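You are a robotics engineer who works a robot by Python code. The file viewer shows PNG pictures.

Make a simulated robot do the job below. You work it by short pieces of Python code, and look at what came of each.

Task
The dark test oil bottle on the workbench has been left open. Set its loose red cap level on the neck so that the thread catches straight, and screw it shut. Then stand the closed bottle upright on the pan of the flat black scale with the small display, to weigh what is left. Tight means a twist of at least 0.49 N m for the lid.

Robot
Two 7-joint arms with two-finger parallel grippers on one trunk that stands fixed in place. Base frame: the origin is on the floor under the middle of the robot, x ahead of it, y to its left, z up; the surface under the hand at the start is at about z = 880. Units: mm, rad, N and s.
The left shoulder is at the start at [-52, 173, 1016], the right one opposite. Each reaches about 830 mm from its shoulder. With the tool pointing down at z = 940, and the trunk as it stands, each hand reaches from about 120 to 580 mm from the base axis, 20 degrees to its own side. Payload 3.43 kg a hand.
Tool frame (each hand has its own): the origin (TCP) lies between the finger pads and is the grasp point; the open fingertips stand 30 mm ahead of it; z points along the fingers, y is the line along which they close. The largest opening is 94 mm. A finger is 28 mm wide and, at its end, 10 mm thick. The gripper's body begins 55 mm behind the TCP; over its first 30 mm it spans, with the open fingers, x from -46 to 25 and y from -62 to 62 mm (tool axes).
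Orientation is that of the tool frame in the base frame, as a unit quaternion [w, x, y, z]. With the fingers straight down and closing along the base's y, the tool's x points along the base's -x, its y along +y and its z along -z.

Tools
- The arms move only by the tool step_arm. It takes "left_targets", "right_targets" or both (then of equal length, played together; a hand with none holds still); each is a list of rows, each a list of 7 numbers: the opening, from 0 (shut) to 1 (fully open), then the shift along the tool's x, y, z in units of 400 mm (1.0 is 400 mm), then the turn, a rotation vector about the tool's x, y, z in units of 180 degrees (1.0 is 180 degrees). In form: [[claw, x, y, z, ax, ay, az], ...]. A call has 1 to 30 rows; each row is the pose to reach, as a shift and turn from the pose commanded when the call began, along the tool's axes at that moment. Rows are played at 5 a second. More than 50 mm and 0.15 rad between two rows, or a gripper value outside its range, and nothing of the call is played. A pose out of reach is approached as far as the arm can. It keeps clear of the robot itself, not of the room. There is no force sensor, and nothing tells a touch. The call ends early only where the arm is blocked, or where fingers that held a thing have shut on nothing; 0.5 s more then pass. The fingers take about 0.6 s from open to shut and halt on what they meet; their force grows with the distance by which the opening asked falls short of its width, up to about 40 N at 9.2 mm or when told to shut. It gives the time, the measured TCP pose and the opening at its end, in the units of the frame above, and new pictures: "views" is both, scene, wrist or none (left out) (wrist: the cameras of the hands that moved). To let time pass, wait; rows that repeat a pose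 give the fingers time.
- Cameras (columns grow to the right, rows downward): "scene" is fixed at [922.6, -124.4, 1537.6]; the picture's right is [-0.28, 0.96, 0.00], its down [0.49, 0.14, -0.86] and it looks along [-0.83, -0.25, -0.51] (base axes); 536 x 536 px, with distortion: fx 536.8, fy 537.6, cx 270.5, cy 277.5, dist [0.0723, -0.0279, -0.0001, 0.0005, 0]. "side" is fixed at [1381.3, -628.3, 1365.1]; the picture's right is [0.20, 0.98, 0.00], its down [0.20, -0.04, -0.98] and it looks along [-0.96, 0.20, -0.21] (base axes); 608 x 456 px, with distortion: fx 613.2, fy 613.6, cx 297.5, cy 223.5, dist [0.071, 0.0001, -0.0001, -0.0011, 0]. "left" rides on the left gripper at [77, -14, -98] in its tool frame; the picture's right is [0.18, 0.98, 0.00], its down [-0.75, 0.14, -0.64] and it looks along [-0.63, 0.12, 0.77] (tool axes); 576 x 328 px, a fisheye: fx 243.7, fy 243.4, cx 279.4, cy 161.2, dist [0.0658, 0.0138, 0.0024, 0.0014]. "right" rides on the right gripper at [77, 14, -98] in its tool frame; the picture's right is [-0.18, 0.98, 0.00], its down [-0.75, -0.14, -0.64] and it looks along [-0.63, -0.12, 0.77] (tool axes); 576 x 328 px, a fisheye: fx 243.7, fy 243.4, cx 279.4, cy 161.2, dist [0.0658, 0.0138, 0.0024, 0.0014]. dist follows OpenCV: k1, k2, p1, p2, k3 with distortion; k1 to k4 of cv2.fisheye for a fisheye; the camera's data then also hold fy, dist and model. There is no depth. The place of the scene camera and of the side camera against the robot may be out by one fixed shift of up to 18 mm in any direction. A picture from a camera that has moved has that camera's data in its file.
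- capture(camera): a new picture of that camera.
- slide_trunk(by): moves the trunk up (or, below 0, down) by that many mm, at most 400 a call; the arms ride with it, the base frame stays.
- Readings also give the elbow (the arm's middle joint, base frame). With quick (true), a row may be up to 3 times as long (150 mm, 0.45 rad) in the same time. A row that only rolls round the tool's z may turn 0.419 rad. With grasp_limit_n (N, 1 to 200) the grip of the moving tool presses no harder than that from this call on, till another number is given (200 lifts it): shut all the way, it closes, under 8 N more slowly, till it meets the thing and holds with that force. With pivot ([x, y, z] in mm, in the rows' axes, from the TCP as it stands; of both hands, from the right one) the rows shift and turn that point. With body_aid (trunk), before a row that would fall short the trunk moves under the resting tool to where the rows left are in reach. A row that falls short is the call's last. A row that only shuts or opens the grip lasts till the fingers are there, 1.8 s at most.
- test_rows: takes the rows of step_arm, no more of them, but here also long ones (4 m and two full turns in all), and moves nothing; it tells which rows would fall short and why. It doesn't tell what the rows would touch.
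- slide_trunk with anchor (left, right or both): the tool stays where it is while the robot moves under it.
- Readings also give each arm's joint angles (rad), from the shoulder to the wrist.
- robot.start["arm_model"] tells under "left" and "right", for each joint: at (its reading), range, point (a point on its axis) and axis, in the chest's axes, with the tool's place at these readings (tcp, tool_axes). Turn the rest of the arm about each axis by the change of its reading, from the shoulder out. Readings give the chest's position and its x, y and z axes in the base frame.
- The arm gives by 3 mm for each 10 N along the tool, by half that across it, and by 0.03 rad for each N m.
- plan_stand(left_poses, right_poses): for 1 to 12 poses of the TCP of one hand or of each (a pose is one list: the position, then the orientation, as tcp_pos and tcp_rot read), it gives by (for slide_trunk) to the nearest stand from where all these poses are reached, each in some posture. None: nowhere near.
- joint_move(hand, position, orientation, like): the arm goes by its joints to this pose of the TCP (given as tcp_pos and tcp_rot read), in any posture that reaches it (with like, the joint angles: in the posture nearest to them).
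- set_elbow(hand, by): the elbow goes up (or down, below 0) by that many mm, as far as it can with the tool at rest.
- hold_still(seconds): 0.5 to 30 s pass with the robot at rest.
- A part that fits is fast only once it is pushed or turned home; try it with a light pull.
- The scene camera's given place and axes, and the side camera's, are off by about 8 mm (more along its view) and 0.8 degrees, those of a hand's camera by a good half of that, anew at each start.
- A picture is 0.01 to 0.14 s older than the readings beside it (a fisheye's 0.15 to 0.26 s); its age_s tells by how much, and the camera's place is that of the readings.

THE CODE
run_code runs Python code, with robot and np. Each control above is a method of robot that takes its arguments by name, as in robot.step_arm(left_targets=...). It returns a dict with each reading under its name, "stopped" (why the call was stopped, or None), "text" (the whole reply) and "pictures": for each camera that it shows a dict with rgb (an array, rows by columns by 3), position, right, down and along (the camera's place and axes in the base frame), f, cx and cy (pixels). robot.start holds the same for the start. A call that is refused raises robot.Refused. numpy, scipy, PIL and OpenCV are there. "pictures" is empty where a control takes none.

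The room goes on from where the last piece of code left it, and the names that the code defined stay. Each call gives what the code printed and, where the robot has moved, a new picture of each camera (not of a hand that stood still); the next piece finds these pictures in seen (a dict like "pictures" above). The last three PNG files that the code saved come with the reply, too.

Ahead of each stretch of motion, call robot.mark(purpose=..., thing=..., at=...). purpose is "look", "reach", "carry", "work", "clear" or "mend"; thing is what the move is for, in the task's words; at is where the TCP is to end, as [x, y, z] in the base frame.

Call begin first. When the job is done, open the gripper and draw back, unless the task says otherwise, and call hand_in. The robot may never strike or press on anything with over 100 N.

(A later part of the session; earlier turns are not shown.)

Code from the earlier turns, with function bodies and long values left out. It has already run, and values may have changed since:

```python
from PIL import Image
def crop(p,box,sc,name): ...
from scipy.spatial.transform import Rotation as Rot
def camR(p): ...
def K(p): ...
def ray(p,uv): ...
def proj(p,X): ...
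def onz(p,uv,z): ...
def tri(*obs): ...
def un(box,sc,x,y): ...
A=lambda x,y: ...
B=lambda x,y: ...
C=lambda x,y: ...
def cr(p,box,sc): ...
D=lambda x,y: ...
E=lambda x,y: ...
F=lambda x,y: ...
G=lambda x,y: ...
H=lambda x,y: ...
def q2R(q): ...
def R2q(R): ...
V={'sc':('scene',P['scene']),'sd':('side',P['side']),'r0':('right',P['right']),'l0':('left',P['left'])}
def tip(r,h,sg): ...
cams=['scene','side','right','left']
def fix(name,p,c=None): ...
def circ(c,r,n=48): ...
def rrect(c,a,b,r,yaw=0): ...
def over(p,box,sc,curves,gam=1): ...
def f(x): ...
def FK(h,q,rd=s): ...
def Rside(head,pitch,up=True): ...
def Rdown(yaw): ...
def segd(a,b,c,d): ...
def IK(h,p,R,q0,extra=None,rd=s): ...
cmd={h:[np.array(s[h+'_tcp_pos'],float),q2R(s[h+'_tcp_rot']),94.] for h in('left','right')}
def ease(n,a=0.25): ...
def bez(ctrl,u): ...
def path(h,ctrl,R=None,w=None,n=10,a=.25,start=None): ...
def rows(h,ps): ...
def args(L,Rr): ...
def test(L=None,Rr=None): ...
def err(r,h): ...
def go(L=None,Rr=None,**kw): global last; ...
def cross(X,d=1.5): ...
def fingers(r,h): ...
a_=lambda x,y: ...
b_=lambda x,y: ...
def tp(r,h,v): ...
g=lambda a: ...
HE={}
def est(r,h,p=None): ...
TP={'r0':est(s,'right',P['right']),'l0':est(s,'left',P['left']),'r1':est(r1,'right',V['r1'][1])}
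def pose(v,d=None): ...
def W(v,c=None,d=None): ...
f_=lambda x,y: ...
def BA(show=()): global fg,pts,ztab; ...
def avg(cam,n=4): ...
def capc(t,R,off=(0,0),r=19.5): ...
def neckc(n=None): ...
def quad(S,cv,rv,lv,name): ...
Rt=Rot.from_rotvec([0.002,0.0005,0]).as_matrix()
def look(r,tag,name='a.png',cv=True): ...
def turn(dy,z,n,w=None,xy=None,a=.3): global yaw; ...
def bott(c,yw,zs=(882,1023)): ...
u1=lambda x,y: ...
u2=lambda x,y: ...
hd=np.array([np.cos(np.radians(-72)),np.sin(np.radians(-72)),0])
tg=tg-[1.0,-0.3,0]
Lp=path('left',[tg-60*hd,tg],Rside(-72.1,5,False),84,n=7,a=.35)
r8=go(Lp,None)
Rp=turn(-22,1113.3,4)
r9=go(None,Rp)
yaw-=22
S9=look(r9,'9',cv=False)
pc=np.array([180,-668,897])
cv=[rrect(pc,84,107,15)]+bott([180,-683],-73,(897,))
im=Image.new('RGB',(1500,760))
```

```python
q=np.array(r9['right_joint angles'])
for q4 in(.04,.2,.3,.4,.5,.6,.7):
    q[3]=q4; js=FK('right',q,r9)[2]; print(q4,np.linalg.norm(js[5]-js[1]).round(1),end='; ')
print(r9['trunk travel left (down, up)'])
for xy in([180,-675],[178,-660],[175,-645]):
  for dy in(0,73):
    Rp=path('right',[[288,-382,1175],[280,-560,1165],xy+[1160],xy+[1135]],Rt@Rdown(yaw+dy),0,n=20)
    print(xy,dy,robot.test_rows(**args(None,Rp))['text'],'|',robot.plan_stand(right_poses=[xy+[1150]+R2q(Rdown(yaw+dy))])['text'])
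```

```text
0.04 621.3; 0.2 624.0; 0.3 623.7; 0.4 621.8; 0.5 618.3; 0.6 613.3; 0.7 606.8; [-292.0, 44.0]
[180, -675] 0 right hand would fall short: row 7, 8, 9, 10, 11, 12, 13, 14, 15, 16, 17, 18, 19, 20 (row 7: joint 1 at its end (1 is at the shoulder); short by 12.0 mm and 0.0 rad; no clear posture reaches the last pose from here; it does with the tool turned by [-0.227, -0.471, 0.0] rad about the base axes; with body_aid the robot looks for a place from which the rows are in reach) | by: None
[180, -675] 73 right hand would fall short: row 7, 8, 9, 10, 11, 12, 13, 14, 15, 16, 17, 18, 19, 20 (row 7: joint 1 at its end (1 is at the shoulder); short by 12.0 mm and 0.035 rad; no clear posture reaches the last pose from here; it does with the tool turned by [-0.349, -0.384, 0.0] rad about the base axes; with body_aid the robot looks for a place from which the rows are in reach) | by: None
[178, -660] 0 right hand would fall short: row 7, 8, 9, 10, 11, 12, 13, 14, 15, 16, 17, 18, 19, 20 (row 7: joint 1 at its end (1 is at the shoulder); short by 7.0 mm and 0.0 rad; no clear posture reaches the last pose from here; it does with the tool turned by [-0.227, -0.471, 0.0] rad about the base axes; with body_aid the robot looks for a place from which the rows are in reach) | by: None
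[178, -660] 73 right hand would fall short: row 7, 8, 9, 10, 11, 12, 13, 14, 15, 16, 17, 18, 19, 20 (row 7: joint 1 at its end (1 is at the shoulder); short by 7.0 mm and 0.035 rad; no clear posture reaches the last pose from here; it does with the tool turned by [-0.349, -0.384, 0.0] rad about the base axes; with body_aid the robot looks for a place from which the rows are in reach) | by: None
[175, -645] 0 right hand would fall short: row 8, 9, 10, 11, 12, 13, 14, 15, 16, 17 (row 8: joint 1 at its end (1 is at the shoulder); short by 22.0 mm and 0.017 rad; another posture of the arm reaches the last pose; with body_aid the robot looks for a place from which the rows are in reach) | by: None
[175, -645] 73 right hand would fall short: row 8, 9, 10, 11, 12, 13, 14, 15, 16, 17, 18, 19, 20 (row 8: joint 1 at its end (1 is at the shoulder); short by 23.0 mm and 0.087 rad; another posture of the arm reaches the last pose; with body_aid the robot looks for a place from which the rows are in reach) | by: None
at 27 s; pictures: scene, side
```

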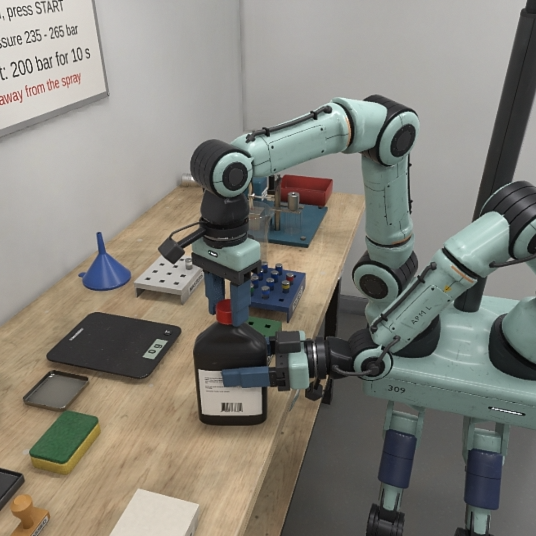

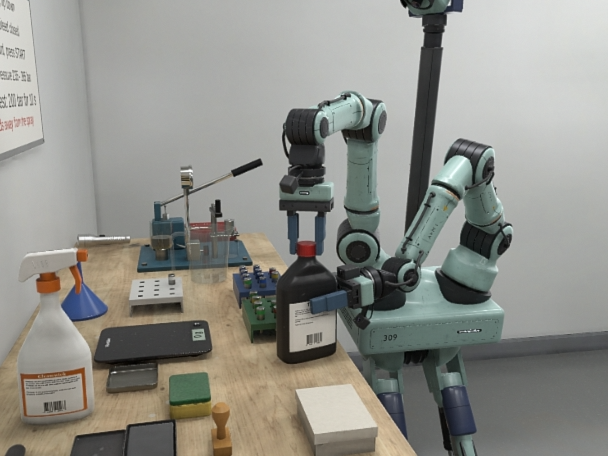

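```python
capC=np.array([288.4,-381.4,1093.5])
def lean(yw,t): return Rdown(yw)@Rot.from_euler('y',-t,degrees=True).as_matrix()
print(lean(-115,30)[:,2])
def atcap(c,R,w): return [np.array(c,float)-22*R[:,2],R,w]
def regrip(y1,t1,n):
    return [atcap(capC,lean(yaw+(y1-yaw)*u,t1*u),54) for u in ease(n,.25)]
def carry(y1,y2,t1,n,xy=(180,-676)):
    u=ease(n,.25); c=bez([capC,capC+[0,0,80],[300,-560,1150],[xy[0],xy[1],1160],[xy[0],xy[1],1112.5]],u)
    return [atcap(ci,lean(y1+(y2-y1)*k,t1),0) for ci,k in zip(c,u)]
for y1,y2,t1 in[(-115,-115,30),(-115,-115,40),(-150,-115,30),(-188,-115,30),(-205,-130,30),(-85,-100,30),(-50,-100,30)]:
    print(y1,y2,t1,robot.test_rows(**args(None,regrip(y1,t1,12)+carry(y1,y2,t1,18)))['text'])
```

```text
[-0.211 -0.453 -0.866]
-115 -115 30 right hand would fall short: row 21, 22, 23, 24, 25, 26, 27, 28, 29, 30 (row 21: joint 1 at its end (1 is at the shoulder); short by 27.0 mm and 0.0 rad; another posture of the arm reaches the last pose; with body_aid the robot looks for a place from which the rows are in reach)
-115 -115 40 right hand would fall short: row 6, 7, 22, 23, 24, 25, 26, 27, 28, 29, 30 (row 6: joint 1 at its end (1 is at the shoulder); short by 3.0 mm and 0.192 rad; another posture of the arm reaches the last pose; with body_aid the robot looks for a place from which the rows are in reach)
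-150 -115 30 right hand would fall short: row 6, 7, 8, 9, 10, 11, 12, 13, 14, 15, 16, 17, 18, 19, 20, 21, 22, 23, 24, 25, 26, 27, 28, 29, 30 (row 6: joint 1 at its end (1 is at the shoulder); short by 2.0 mm and 0.105 rad; another posture of the arm reaches the last pose; with body_aid the robot looks for a place from which the rows are in reach)
-188 -115 30 right hand would fall short: row 6, 7, 8, 9, 10, 11, 12, 13, 14, 15, 16, 17, 18, 19, 20, 21, 22, 23, 24, 25, 26, 27, 28, 29, 30 (row 6: joint 1 at its end (1 is at the shoulder); short by 2.0 mm and 0.087 rad; another posture of the arm reaches the last pose; with body_aid the robot looks for a place from which the rows are in reach)
-205 -130 30 right hand would fall short: row 6, 7, 8, 9, 10, 11, 12, 13, 14, 15, 16, 17, 18, 19, 20, 21, 22, 23, 24, 25, 26, 27, 28, 29, 30 (row 6: joint 1 at its end (1 is at the shoulder); short by 3.0 mm and 0.087 rad; another posture of the arm reaches the last pose; with body_aid the robot looks for a place from which the rows are in reach)
-85 -100 30 every row is in reach
-50 -100 30 every row is in reach
at 27 s; pictures: scene, side
```

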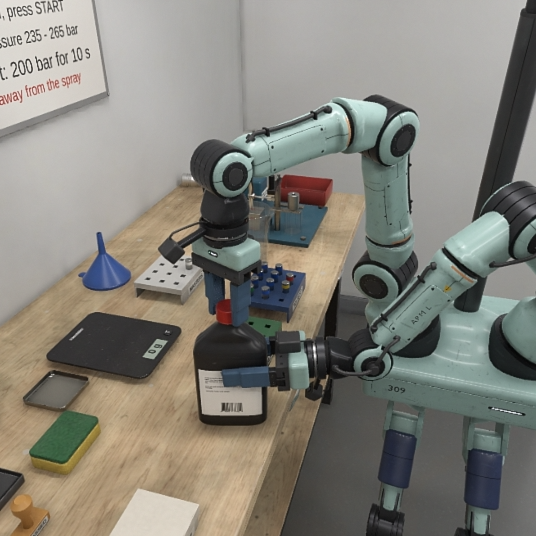

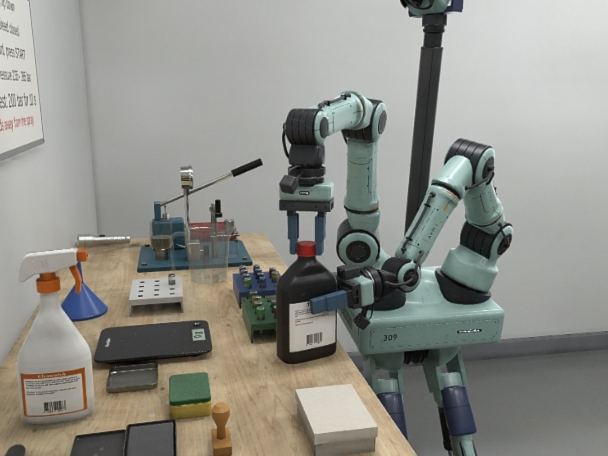

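```python
for y1,y2,t1 in[(-95,-100,30),(-85,-85,30),(-75,-90,30),(-75,-75,30),(-65,-83,30),(-75,-93,25),(-75,-93,35)]:
    ps=regrip(y1,t1,12)+carry(y1,y2,t1,16); p,R,_=ps[-1]
    ps+=[[p-R[:,2]*50,R,94],[p-R[:,2]*100+[0,60,0],R,94]]
    print(y1,y2,t1,robot.test_rows(**args(None,ps))['text'])
q=np.array(r9['right_joint angles'])
for i,(p,R,w) in enumerate(regrip(-75,30,20)+carry(-75,-93,30,18)):
    q,e,js=IK('right',p,R,q)
    if i%3==1: print(p.round(),q,js[3].round(),'cam',(p+R@HE['right'][0]).round())
print([ (p+22*R[:,2]).round().tolist() for p,R,w in carry(-75,-93,30,18)])
print(FK('left',r9['left_joint angles'],r9)[2][[3,5]])
```

```text
-95 -100 30 every row is in reach
-85 -85 30 every row is in reach
-75 -90 30 every row is in reach
-75 -75 30 every row is in reach
-65 -83 30 every row is in reach
-75 -93 25 every row is in reach
-75 -93 35 every row is in reach
[ 289. -382. 1115.] [ 1.892 -0.344  1.218  1.49   0.124  1.462  2.858] [  52. -203. 1322.] cam [ 356. -423. 1213.]
[ 290. -382. 1115.] [ 1.985 -0.273  1.409  1.428  0.003  1.533  2.64 ] [  54. -224. 1318.] cam [ 374. -401. 1206.]
[ 292. -380. 1115.] [ 2.094 -0.262  1.604  1.395 -0.135  1.582  2.278] [  62. -228. 1315.] cam [ 384. -357. 1197.]
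[ 293. -377. 1115.] [ 1.972 -0.215  1.639  1.462 -0.348  1.545  1.989] [  49. -233. 1318.] cam [ 371. -309. 1186.]
[ 291. -373. 1114.] [ 1.533 -0.218  1.301  1.621 -0.508  1.4    1.685] [  22. -224. 1328.] cam [ 333. -272. 1174.]
[ 287. -371. 1113.] [ 1.256 -0.347  0.984  1.803 -0.506  1.144  1.327] [  -9. -190. 1337.] cam [ 287. -256. 1163.]
[ 286. -371. 1113.] [ 1.17  -0.385  0.888  1.869 -0.505  1.047  1.205] [ -23. -182. 1339.] cam [ 269. -256. 1159.]
[ 286. -379. 1137.] [ 1.172 -0.377  0.876  1.779 -0.493  1.125  1.17 ] [ -22. -185. 1339.] cam [ 272. -264. 1184.]
[ 280. -445. 1166.] [ 1.221 -0.284  0.803  1.591 -0.514  1.2    1.066] [  -8. -215. 1335.] cam [ 274. -329. 1213.]
[ 261. -521. 1172.] [ 1.278 -0.176  0.717  1.444 -0.531  1.209  0.966] [   3. -251. 1326.] cam [ 263. -405. 1218.]
[ 229. -594. 1168.] [ 1.341 -0.069  0.635  1.308 -0.526  1.2    0.867] [  10. -286. 1314.] cam [ 240. -478. 1214.]
[ 191. -653. 1151.] [ 1.411  0.021  0.563  1.224 -0.498  1.158  0.785] [  11. -315. 1301.] cam [ 208. -538. 1198.]
[ 181. -665. 1132.] [ 1.431  0.036  0.544  1.265 -0.498  1.1    0.799] [  10. -320. 1298.] cam [ 201. -550. 1178.]
[[288.0, -381.0, 1096.0], [288.0, -383.0, 1105.0], [289.0, -390.0, 1118.0], [288.0, -406.0, 1131.0], [286.0, -430.0, 1141.0], [282.0, -456.0, 1147.0], [277.0, -481.0, 1150.0], [270.0, -507.0, 1152.0], [262.0, -532.0, 1153.0], [252.0, -557.0, 1152.0], [242.0, -581.0, 1151.0], [230.0, -605.0, 1149.0], [217.0, -628.0, 1145.0], [202.0, -649.0, 1140.0], [190.0, -664.0, 1132.0], [183.0, -673.0, 1123.0], [180.0, -676.0, 1115.0], [180.0, -676.0, 1112.0]]
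[[ 135.208   17.481 1229.801]
 [ 224.188 -167.843 1011.631]]
at 27 s; pictures: scene, side
```

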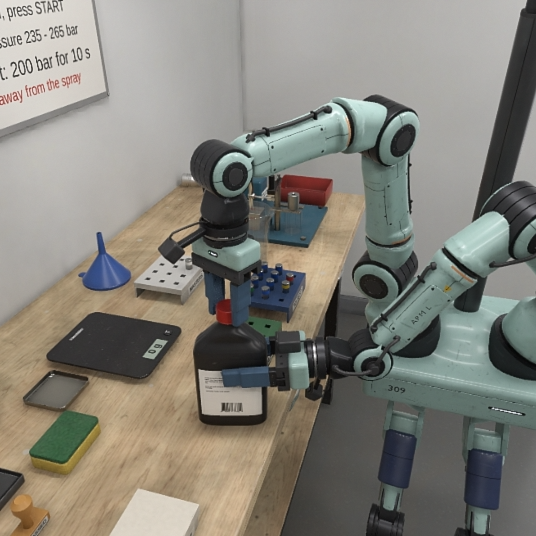

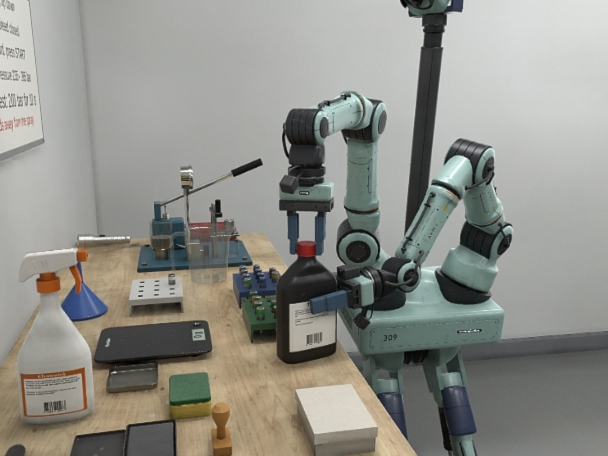

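```python
y1,t1=-85.,28.
Rp=[[cmd['right'][0],cmd['right'][1],64]]+[atcap(capC,lean(yaw+(y1-yaw)*u,t1*u**1.5),64) for u in ease(19,.2)]
t=robot.test_rows(**args(None,Rp+carry(y1,-103,t1,10)))['text'];print(t)
if t.startswith('every'):
    robot.mark(purpose='reach',thing='closed test oil bottle, by its cap, to carry it',at=list(Rp[-1][0]))
    r10=go(None,Rp); yaw=y1
    S10=look(r10,'10',cv=False)
```

```text
every row is in reach
left [284.0, -364.4, 995.0] w 60.8 err [ 2.871 -0.77   0.   ] [-0.002 -0.007  0.006] q [-0.998, 0.915, -0.141, 1.815, -0.445, -0.85, 0.049]
right [287.0, -371.9, 1112.7] w 64.3 err [-0.5   -0.789 -0.225] [-0.005 -0.001 -0.003] q [1.26, -0.328, 1.004, 1.789, -0.527, 1.171, 1.381]
at 32 s; pictures: scene, right, side, a.png
```

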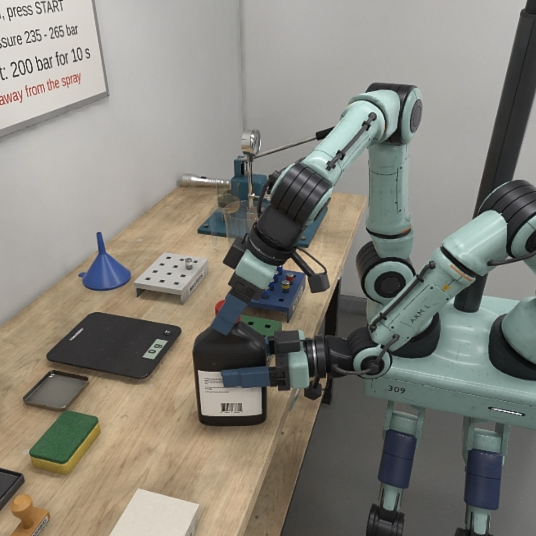

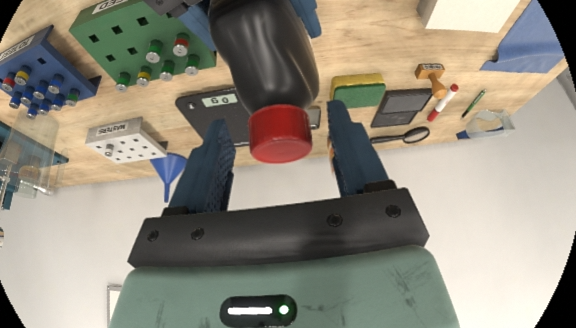

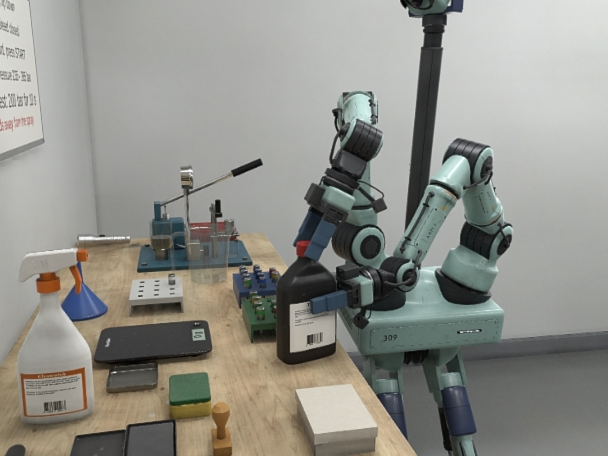

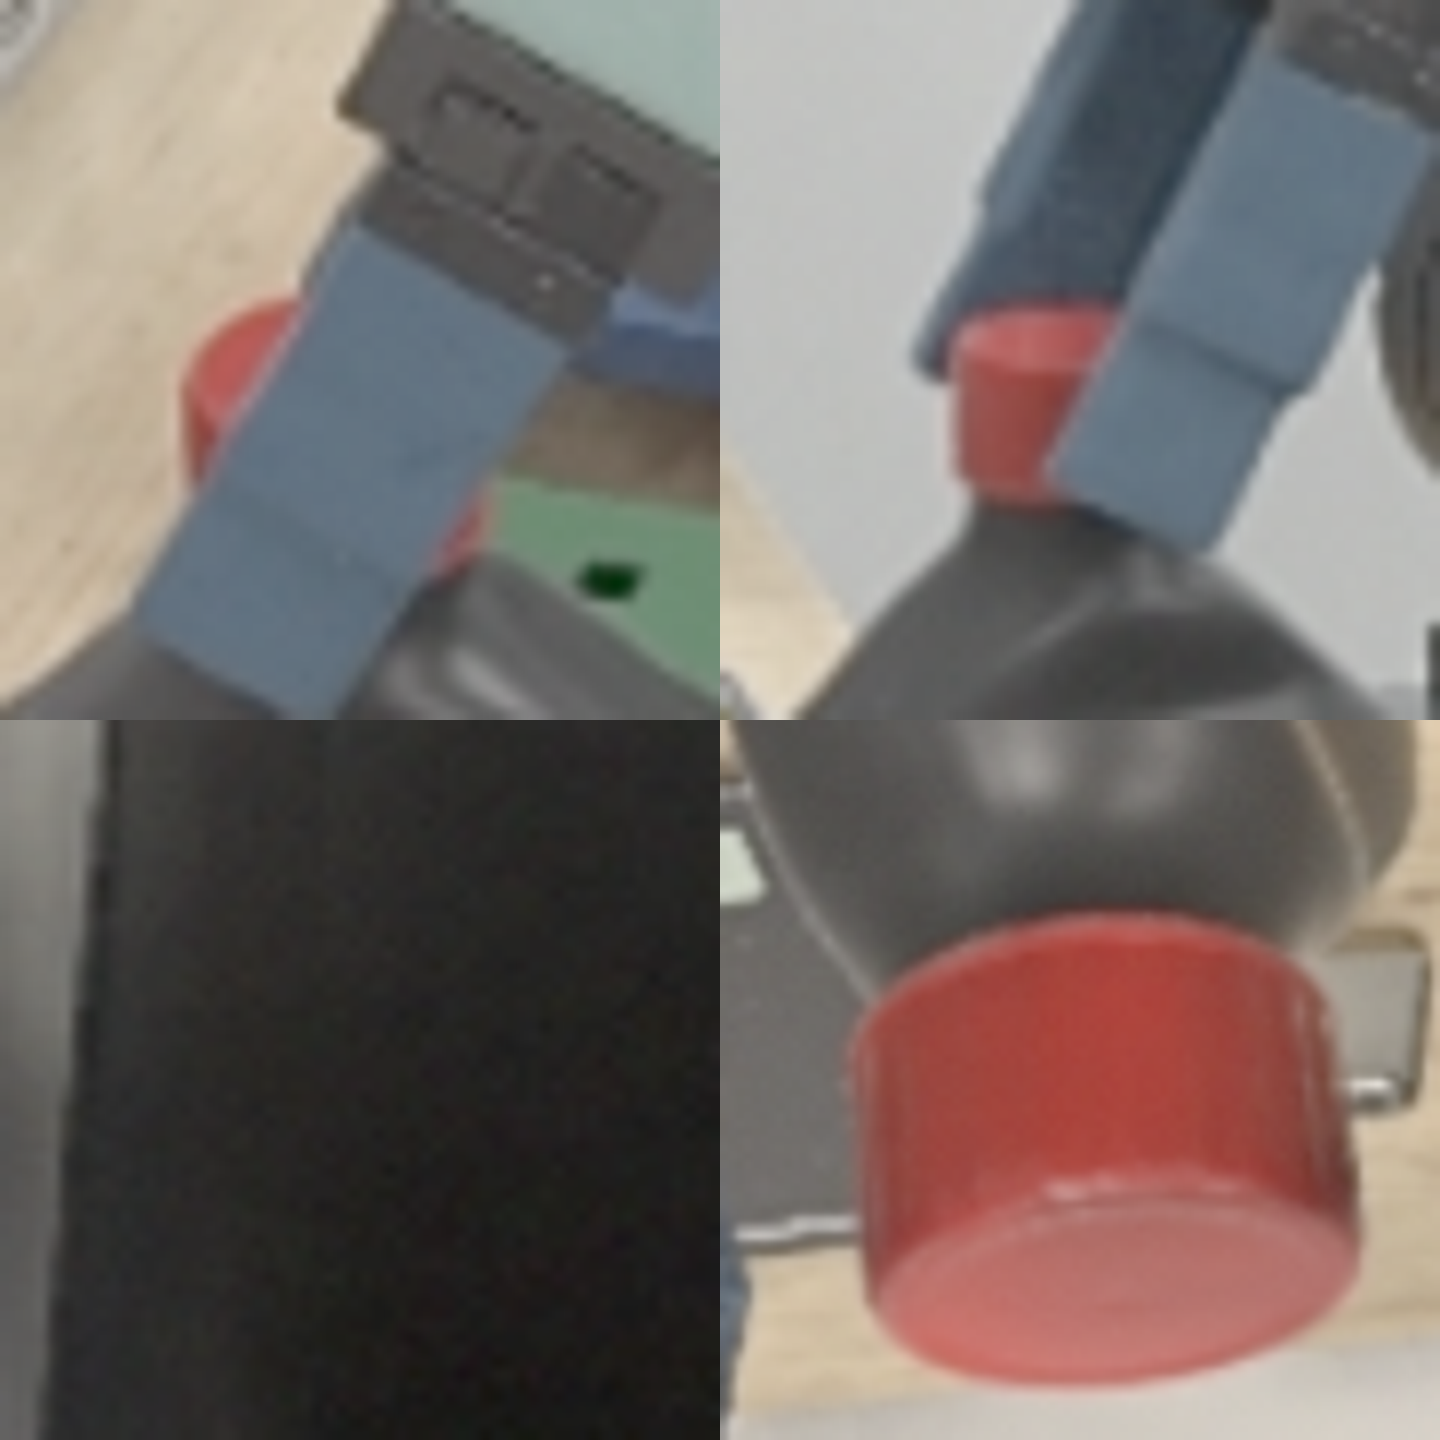

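```python
r11=go(None,[[cmd['right'][0],cmd['right'][1],0]])
if 36<r11['right_width']<40:
    tl=np.array([288,-382,1000])-135*hd
    robot.mark(purpose='clear',thing='test oil bottle',at=list(tl))
    st=[cmd['left'][0],cmd['left'][1],94]
    r12=go([st]+path('left',[tl],None,94,n=6,a=.35,start=st),None)
    u=ease(17,.28); c=bez([capC,capC+[0,0,65],capC+[0,-10,65],[310,-560,1150],[180,-676,1155],[180,-676,1155],[180,-676,1121]],u)
    Rp=[atcap(ci,lean(y1+(-103-y1)*k,t1),0) for ci,k in zip(c,u)]
    t=robot.test_rows(**args(None,Rp))['text'];print(t,c.round().tolist())
    if t.startswith('every'):
        robot.mark(purpose='carry',thing='closed test oil bottle onto the pan of the scale',at=list(Rp[-1][0]-[0,0,9]))
        r13=go(None,Rp); yaw=-103.
```

```text
left [283.7, -364.5, 995.1] w 60.8 err [ 2.571 -0.87   0.1  ] [-0.002 -0.007  0.002] q [-1.0, 0.915, -0.141, 1.815, -0.445, -0.85, 0.049]
right [288.3, -372.5, 1113.0] w 38.5 err [ 0.8   -1.389  0.075] [-0.003 -0.002 -0.002] q [1.26, -0.325, 1.004, 1.787, -0.529, 1.173, 1.381]
left [247.3, -255.3, 998.8] w 94.1 err [ 1.017 -1.693 -1.2  ] [-0.005  0.     0.004] q [-0.951, 0.677, -0.197, 2.248, -0.517, -1.051, -0.007]
right [288.3, -372.5, 1113.0] w 38.5 err [ 0.8   -1.389  0.075] [-0.003 -0.002 -0.002] q [1.26, -0.325, 1.004, 1.787, -0.529, 1.171, 1.381]
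every row is in reach [[288.0, -381.0, 1097.0], [288.0, -382.0, 1106.0], [289.0, -385.0, 1122.0], [289.0, -399.0, 1138.0], [286.0, -426.0, 1147.0], [282.0, -456.0, 1151.0], [275.0, -485.0, 1152.0], [267.0, -515.0, 1153.0], [257.0, -543.0, 1153.0], [245.0, -571.0, 1153.0], [232.0, -599.0, 1152.0], [217.0, -625.0, 1151.0], [202.0, -649.0, 1149.0], [189.0, -666.0, 1144.0], [181.0, -675.0, 1134.0], [180.0, -676.0, 1124.0], [180.0, -676.0, 1121.0]]
STOPPED clock: 36.6
left_tcp_pos: [247.4, -255.0, 998.8]
left_tcp_rot: [0.548, 0.431, 0.597, -0.397]
left_width: 94.1
left_joint angles: [-0.949, 0.675, -0.197, 2.248, -0.518, -1.052, -0.005]
left_elbow: [122.7, 82.5, 1275.7]
right_tcp_pos: [276.4, -470.1, 1171.4]
right_tcp_rot: [0.169, 0.696, 0.676, -0.173]
right_width: 0.1
right_joint angles: [1.333, -0.169, 0.934, 1.438, -0.59, 1.363, 1.227]
right_elbow: [8.0, -248.0, 1328.0]
right joints allow a turn about the tool's z of: [2.443, -4.189]
trunk travel left (down, up): [-292.0, 44.0]
chest position: [-81.6, -0.1, 1019.7]
chest axes: [[0.9912, 0.0, -0.1322], [0.0, 1.0, -0.0001], [0.1322, 0.0001, 0.9912]]
stopped in row 7 (right hand): the held thing left the tool; the commanded pose is now the measured one
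left [247.4, -255.0, 998.8] w 94.1 err [ 1.117 -1.393 -1.2  ] [-0.003  0.001  0.006] q [-0.949, 0.675, -0.197, 2.248, -0.518, -1.052, -0.005]
right [276.4, -470.1, 1171.4] w 0.1 err [ 94.077 195.836  30.975] [-0.    -0.001  0.198] q [1.333, -0.169, 0.934, 1.438, -0.59, 1.363, 1.227]
at 37 s; pictures: scene, right, left, side
```

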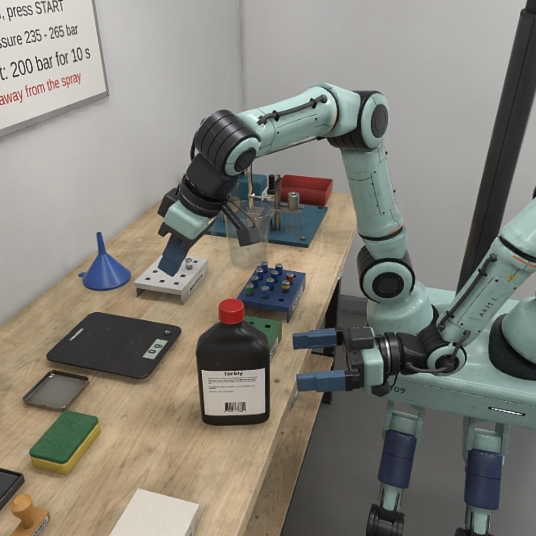

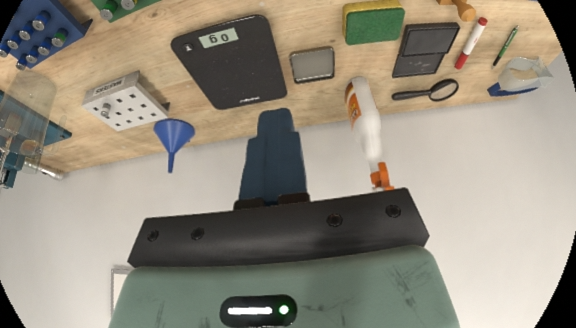

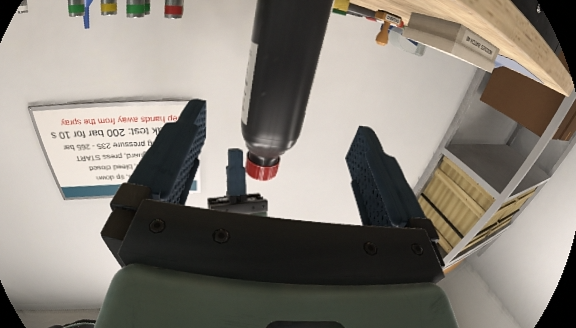

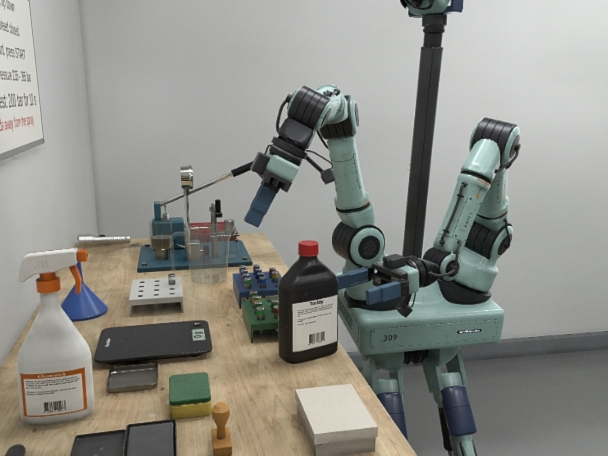

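```python
S13={c:avg(c,3) for c in cams}
V['r13']=('right',S13['right']); TP['r13']=est(r13,'right',S13['right']); V['l13']=('left',S13['left']); TP['l13']=est(r13,'left',S13['left'])
cmd['right']=[TP['r13'][0].copy(),TP['r13'][1].copy(),0]
sc=fix('scene',S13['scene']); sd=fix('side',S13['side'])
def prof(c,yw):
    a=np.array([np.cos(np.radians(yw)),np.sin(np.radians(yw)),0]); pr=[(59,885),(59,1022),(55,1034),(19,1073),(16.5,1081),(19,1082),(19,1104)]
    return [np.array([np.r_[c,z]+sg*r*a for r,z in pr]) for sg in(1,-1)]
cv=prof([288,-378],-71)+[circ([288,-378,1104],19),circ([288,-378,1082],19)]
im=Image.new('RGB',(1500,1020)); im.paste(over(sc,(180,290,280,435),7,cv,.7),(0,0)); im.paste(over(sd,(260,225,360,370),7,cv,.7),(720,0)); im.save('a.png')
im=Image.new('RGB',(1440,1440)); im.paste(over(fix('side',S9['side']),(287,230,327,270),18,[],.6),(0,0)); im.paste(over(sd,(287,230,327,270),18,[],.6),(720,0))
im.paste(over(W('l13'),(232,130,292,190),12,[],.6),(0,720)); im.paste(over(sc,(210,292,250,332),18,[],.6),(720,720)); im.save('b.png')
```

```text
at 37 s; pictures: a.png, b.png
```

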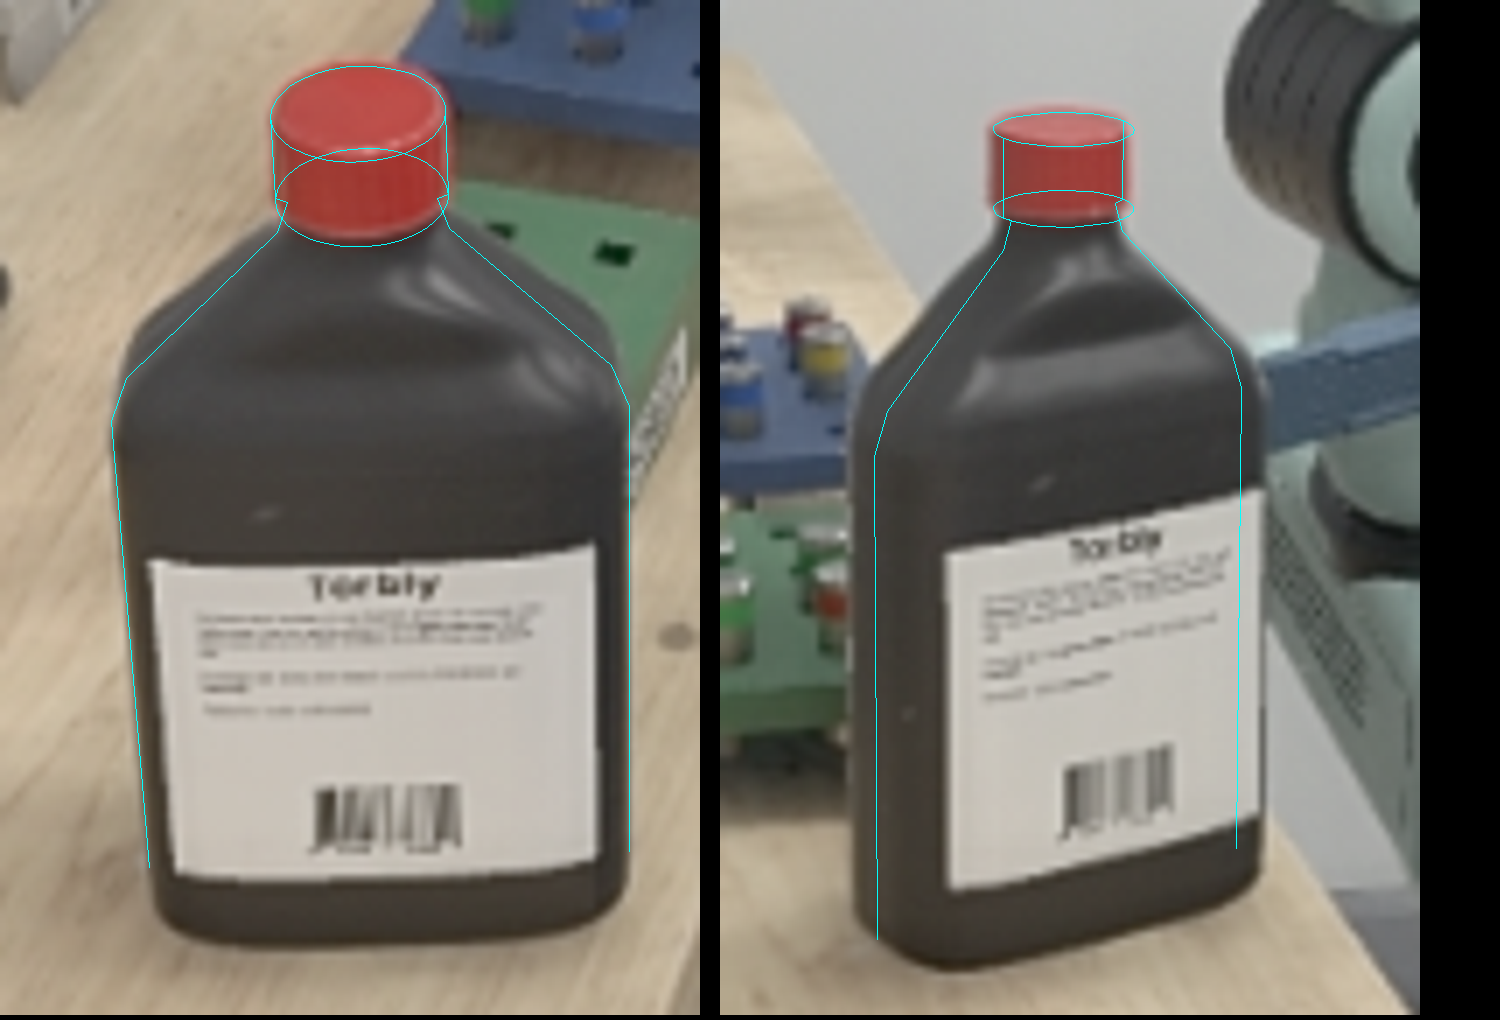

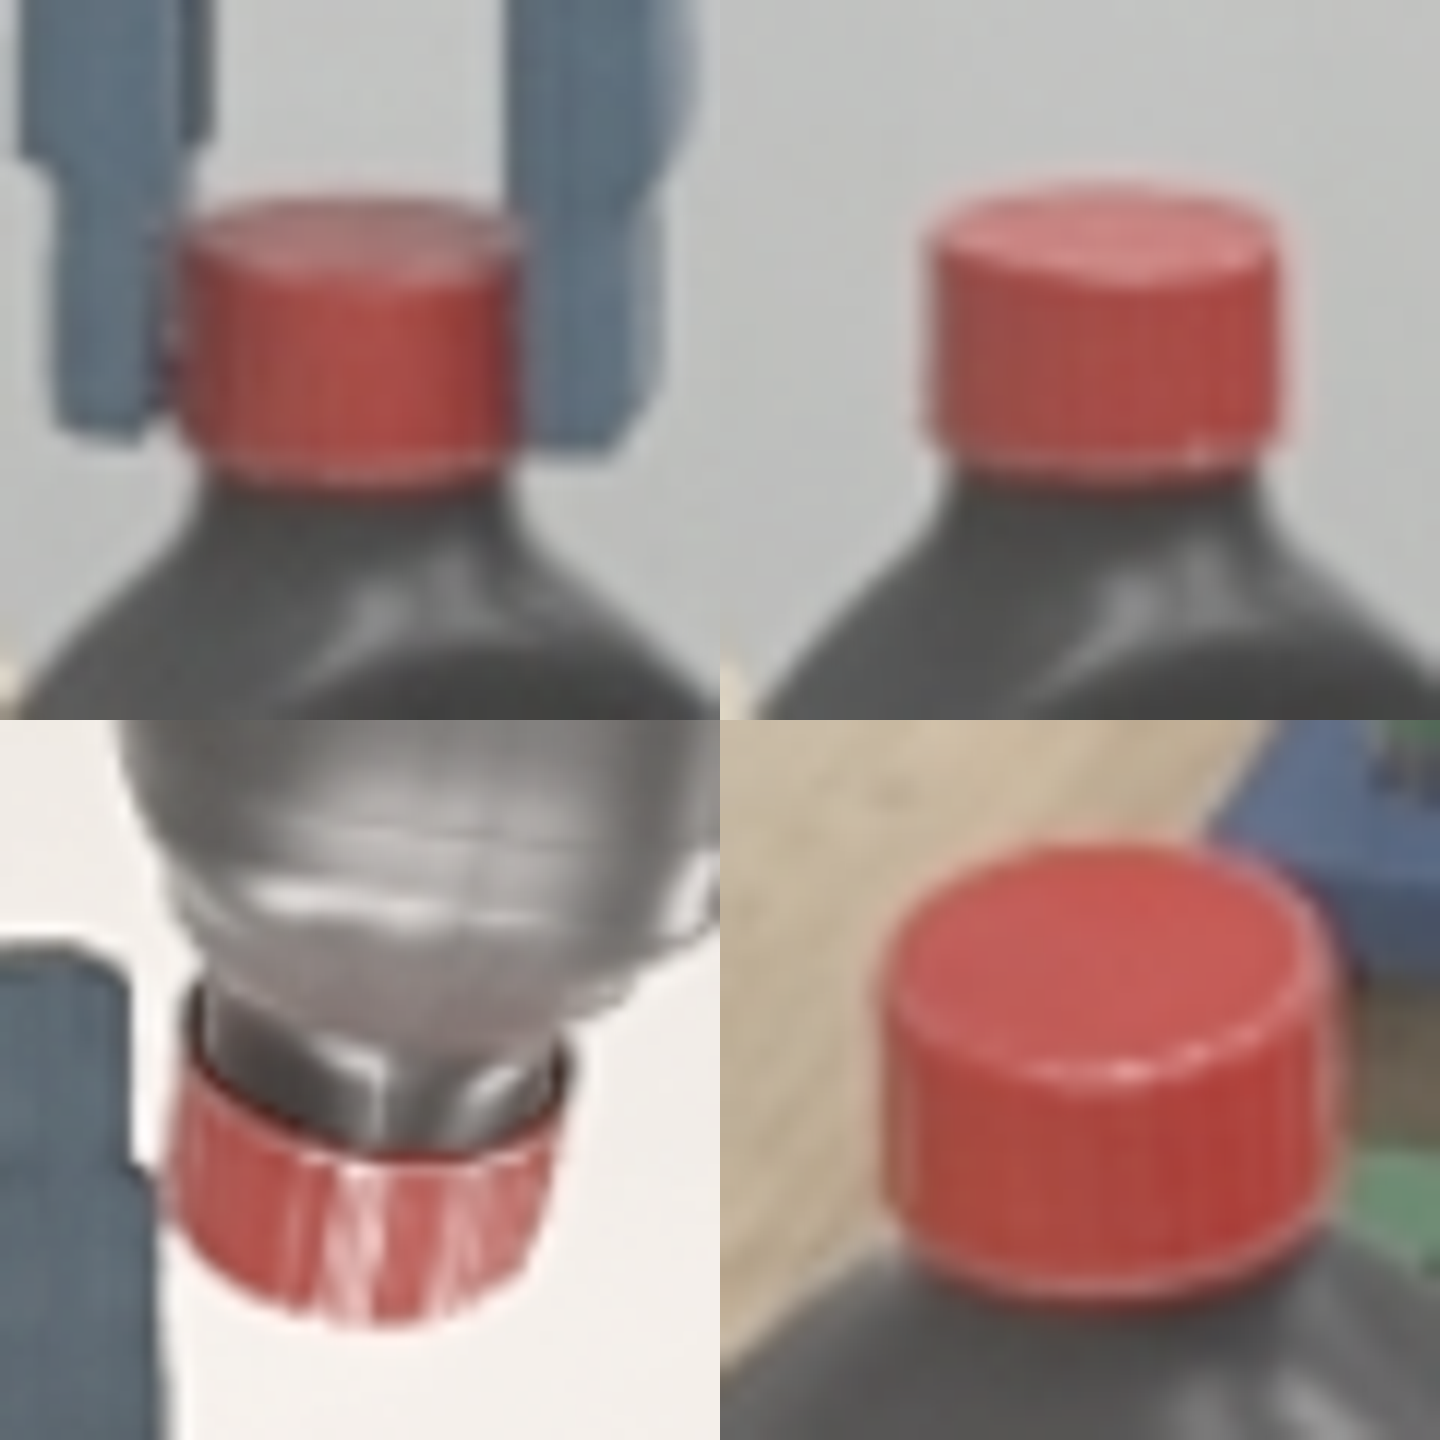

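```python
u1=lambda x,y:un((180,290),7,x,y); u2=lambda x,y:un((260,225),7,x-720,y)
p,q_=onz(sc,u1(146,558),1001.4),onz(sc,u1(594,543),1001.4); d=p-q_; by=np.degrees(np.arctan2(d[1],d[0]))
p2,q2=onz(sc,u1(176,873),906),onz(sc,u1(596,858),906); print(by,np.degrees(np.arctan2(*(p2-q2)[[1,0]])))
hd=np.array([np.cos(np.radians(by)),np.sin(np.radians(by)),0]); nn=np.array([-hd[1],hd[0],0])
bc=(p+q_)/2-25.3*nn-1*hd; print(bc, onz(sc,u1(360,110),1104.3))
def bpts(c,yw,dz=0):
    return np.concatenate([rrect([c[0],c[1],z+dz],np.interp(z,[878,1025,1038,1076,1082,1105],[59,59,55,18,19.5,19.5]),np.interp(z,[878,1035,1076,1105],[31,31,19.5,19.5]),15,np.radians(yw))[::2] for z in np.arange(878,1107,4)])
boxes={'body':lambda w:([-46,-62,-110],[25,62,-55]),'f1':lambda w:([-14,w/2,-55],[14,w/2+16,30]),'f2':lambda w:([-14,-w/2-16,-55],[14,-w/2,30]),'cam':lambda w:([25,-10,-145],[115,40,-85]),'wr':lambda w:([-50,-50,-255],[50,50,-110])}
def clear(ps,X):
    out=[]
    for p,R,w in ps:
        Y=(X-p)@R; out.append([np.linalg.norm(np.maximum(0,np.maximum(np.array(b(w)[0])-Y,Y-b(w)[1])),axis=1).min() for b in boxes.values()])
    return np.array(out)
tG=62.
Rg=lean(by,tG); G0=np.array([bc[0],bc[1],1008])-15*hd
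pre=G0-40*Rg[:,2]
Rp=path('right',[G0-110*hd+[0,0,190],G0-110*Rg[:,2],pre],Rg,94,n=13,a=.3)
for i,k in enumerate(Rp): k[2]=min(94,30*(i+1))
print(np.c_[[k[0] for k in Rp]+[G0],clear(Rp+[[G0,Rg,94]],bpts(bc,by))].round())
Lp=path('left',[[250,-150,1010],[370,0,1060]],Rside(-40,20,False),94,n=10,a=.3)
def carry2(n,zend):
    u=ease(n,.28); c0=np.array([bc[0],bc[1],1008.]); c=bez([c0,c0+[0,0,65],c0+[0,-10,65],[320,-560,1070],[180,-676,1070],[180,-676,1070],[180,-676,zend]],u); out=[]
    for ci,k in zip(c,u):
        yw=by+(-90-by)*k; out.append([ci-15*np.array([np.cos(np.radians(yw)),np.sin(np.radians(yw)),0]),lean(yw,tG),0])
    return out
ps=Rp+[[G0,Rg,94]]+carry2(14,1027); p,R,_=ps[-1]; ps+=[[p-R[:,2]*60,R,94],[p-R[:,2]*140,R,94]]
test(Lp+[Lp[-1]]*20,ps)
q=np.array(r13['right_joint angles'])
for i,(p,R,w) in enumerate(ps):
    q,e,js=IK('right',p,R,q)
    if i%2==1: print(p.round(),q,js[3].round(),'cam',(p+R@HE['right'][0]).round())
```

```text
-70.62360501353726 -70.78163574820377
[ 285.772 -378.368 1001.4  ] [ 287.127 -377.962 1104.3  ]
[[ 277. -467. 1172.  104.   78.   79.   92.  139.]
 [ 275. -454. 1173.  102.   70.   75.   95.  138.]
 [ 271. -433. 1174.  101.   59.   72.  103.  137.]
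 [ 267. -404. 1174.   99.   42.   64.  114.  142.]
 [ 262. -372. 1170.  101.   33.   58.  128.  153.]
 [ 258. -340. 1160.  109.   30.   58.  139.  164.]
 [ 254. -314. 1141.  115.   36.   60.  149.  170.]
 [ 253. -297. 1113.  111.   42.   58.  154.  166.]
 [ 255. -295. 1080.   97.   30.   37.  136.  151.]
 [ 260. -305. 1053.   81.   16.   20.  114.  133.]
 [ 264. -318. 1037.   62.   16.   16.   96.  117.]
 [ 268. -327. 1029.   50.   16.   16.   85.  105.]
 [ 269. -331. 1027.   46.   16.   16.   81.  101.]
 [ 281. -364. 1008.    6.   16.   16.   43.   61.]]
every row is in reach
[ 275. -454. 1173.] [ 1.31  -0.239  0.903  1.51  -0.566  1.315  1.232] [   3. -226. 1331.] cam [ 289. -339. 1220.]
[ 267. -404. 1174.] [ 1.228 -0.418  0.863  1.704 -0.547  1.209  1.276] [ -20. -172. 1339.] cam [ 274. -284. 1209.]
[ 258. -340. 1160.] [ 1.158 -0.609  0.917  1.933 -0.568  1.095  1.39 ] [ -51. -114. 1335.] cam [ 255. -217. 1179.]
[ 253. -297. 1113.] [ 1.183 -0.762  1.061  2.172 -0.619  0.912  1.567] [ -62.  -64. 1321.] cam [ 240. -172. 1116.]
[ 260. -305. 1053.] [ 1.385 -0.908  1.213  2.367 -0.736  0.585  1.768] [ -27.  -12. 1296.] cam [ 238. -182. 1041.]
[ 268. -327. 1029.] [ 1.562 -1.034  1.257  2.429 -0.815  0.347  1.87 ] [  13.   22. 1266.] cam [ 241. -207. 1008.]
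[ 281. -364. 1008.] [ 1.763 -1.064  1.289  2.416 -1.051  0.175  2.109] [  66.   19. 1248.] cam [ 254. -244.  986.]
[ 281. -365. 1027.] [ 1.695 -0.972  1.26   2.381 -1.03   0.291  2.03 ] [  48.   -0. 1271.] cam [ 256. -244. 1006.]
[ 282. -406. 1062.] [ 1.695 -0.833  1.166  2.279 -1.038  0.379  1.899] [  47.  -42. 1295.] cam [ 263. -284. 1040.]
[ 271. -480. 1069.] [ 1.883 -0.746  1.124  2.19  -1.113  0.295  1.883] [  81.  -82. 1297.] cam [ 260. -357. 1047.]
[ 248. -551. 1069.] [ 2.1   -0.668  1.129  2.1   -1.179  0.204  1.889] [ 109. -127. 1294.] cam [ 245. -428. 1047.]
[ 213. -618. 1065.] [ 2.231 -0.457  1.191  2.008 -1.501  0.277  2.085] [  94. -197. 1305.] cam [ 219. -495. 1044.]
[ 182. -659. 1046.] [ 2.231 -0.157  1.281  1.97  -1.776  0.516  2.174] [  39. -273. 1311.] cam [ 194. -536. 1024.]
[ 180. -661. 1027.] [ 2.186  0.02   1.36   1.984 -1.88   0.719  2.182] [   7. -314. 1302.] cam [ 194. -538. 1005.]
[ 180. -537. 1093.] [ 1.643 -0.535  0.81   2.211 -1.328  0.506  1.938] [  26. -141. 1329.] cam [ 194. -415. 1071.]
at 37 s; pictures: scene, side
```

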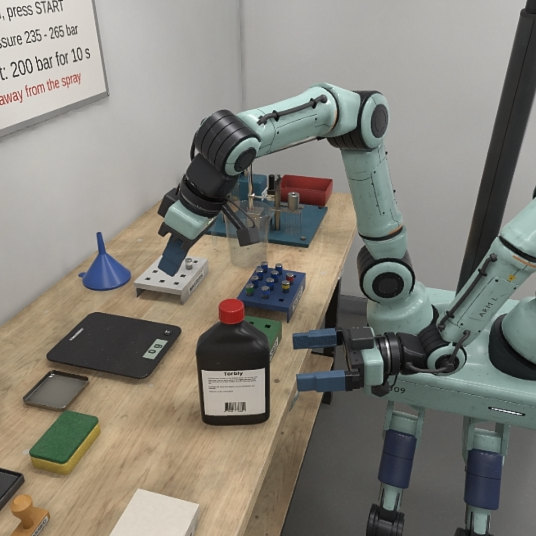

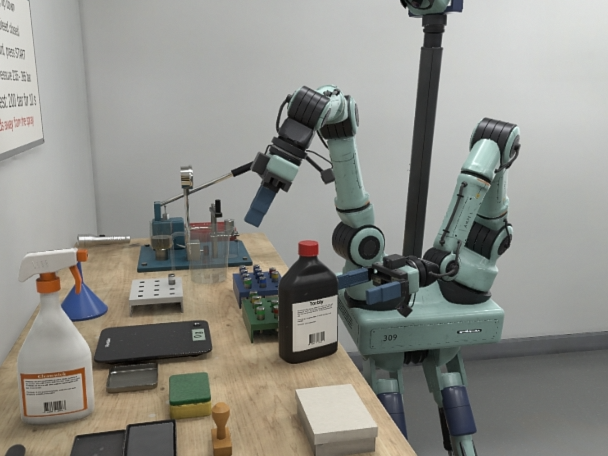

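```python
bc=np.array([286.4,-378.2,1008.]); dG=16.5
G0=bc-dG*hd+[0,0.8,0]
Rp=path('right',[G0-80*hd+[0,0,190],G0-130*Rg[:,2],G0],Rg,94,n=15,a=.3)
for i,k in enumerate(Rp): k[2]=min(94,30*(i+1))
cl=clear(Rp,bpts(bc,by)); print(cl.min(0), cl.min(1).round())
Rp.append([G0,Rg,0])
Lp=path('left',[[250,-150,1010],[370,0,1060]],Rside(-40,20,False),94,n=9,a=.3); Lp+=[Lp[-1]]*(len(Rp)-len(Lp))
t=robot.test_rows(**args(Lp+[Lp[-1]]*14,Rp+carry2(14,1027)))['text'];print(t)
if t.startswith('every') and cl.min()>5:
    robot.mark(purpose='mend',thing='closed test oil bottle, gripped anew by its body',at=list(G0))
    r14=go(Lp,Rp)
```

```text
[ 7.589 15.104 15.493 45.205 62.589] [78. 73. 64. 49. 36. 29. 30. 32. 37. 19. 15. 15. 15. 11.  8.]
every row is in reach
left [370.7, -0.4, 1058.3] w 94.1 err [ 0.7 -0.4 -1.7] [-0.006  0.001  0.002] q [-0.761, 0.054, -0.408, 2.361, -0.504, -0.433, 0.003]
right [280.9, -361.1, 1009.0] w 60.7 err [-0.026  0.735  1.   ] [-0.     0.002 -0.003] q [1.681, -0.829, 1.363, 2.414, -1.382, 0.428, 2.379]
at 41 s; pictures: scene, right, left, side
```

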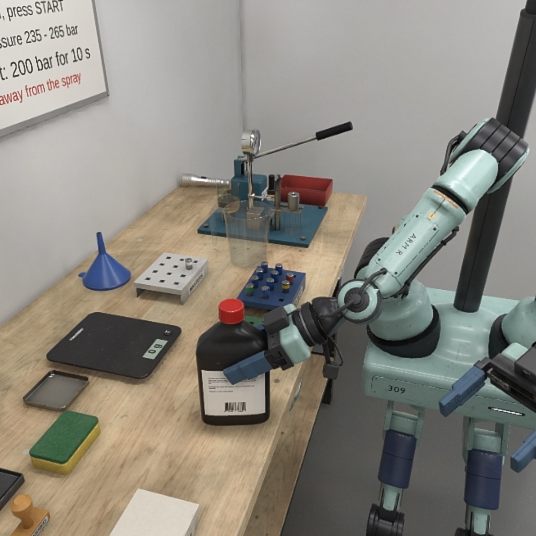

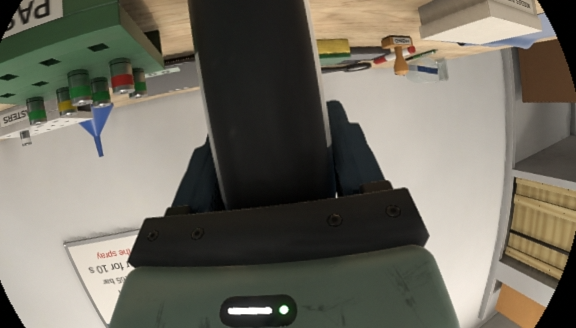

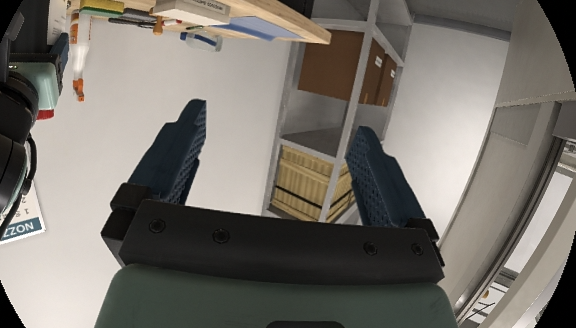

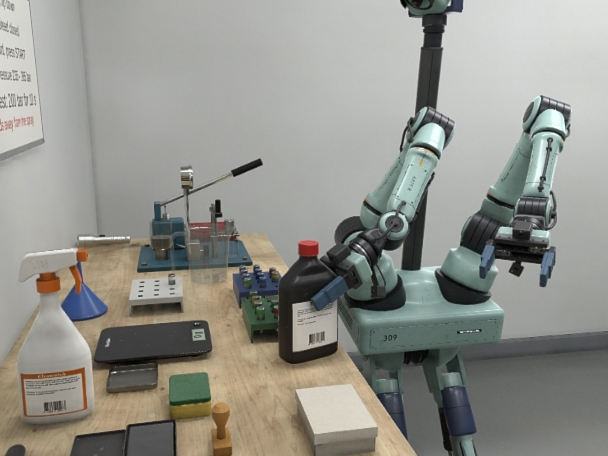

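```python
S14=dict(seen)
robot.mark(purpose='carry',thing='closed test oil bottle onto the pan of the scale',at=[180,-660,1027])
r15=go(None,path('right',[G0+[0,0,15]],None,0,n=3,a=.4))
def capuv(p):
    a=p['rgb'].astype(float); m=(a[...,0]>1.8*a[...,1])&(a[...,0]>1.8*a[...,2])&(a[...,0]>60); return m
def cen(p,box):
    m=capuv(p)[box[1]:box[3],box[0]:box[2]]; y,x=np.nonzero(m); return np.array([x.mean()+box[0],y.mean()+box[1]])
S15={c:robot.capture(camera=c)['pictures'][c] for c in('scene','side','right')}
for S in(S14,S15): print(tri((fix('scene',S['scene']),cen(S['scene'],(210,280,250,330))),(fix('side',S['side']),cen(S['side'],(290,220,330,265)))))
```

```text
left [371.0, -0.7, 1058.3] w 94.1 err [ 1.  -0.7 -1.7] [-0.004  0.002 -0.   ] q [-0.761, 0.054, -0.408, 2.361, -0.504, -0.433, 0.003]
right [281.3, -362.0, 1023.7] w 60.7 err [ 0.374 -0.165  0.7  ] [ 0.006  0.005 -0.001] q [1.614, -0.782, 1.314, 2.395, -1.321, 0.476, 2.267]
(array([ 286.28 , -378.635, 1092.956]), [0.1, 0.1])
(array([ 287.275, -379.26 , 1107.995]), [0.1, 0.1])
at 42 s; pictures: scene, right, side
```

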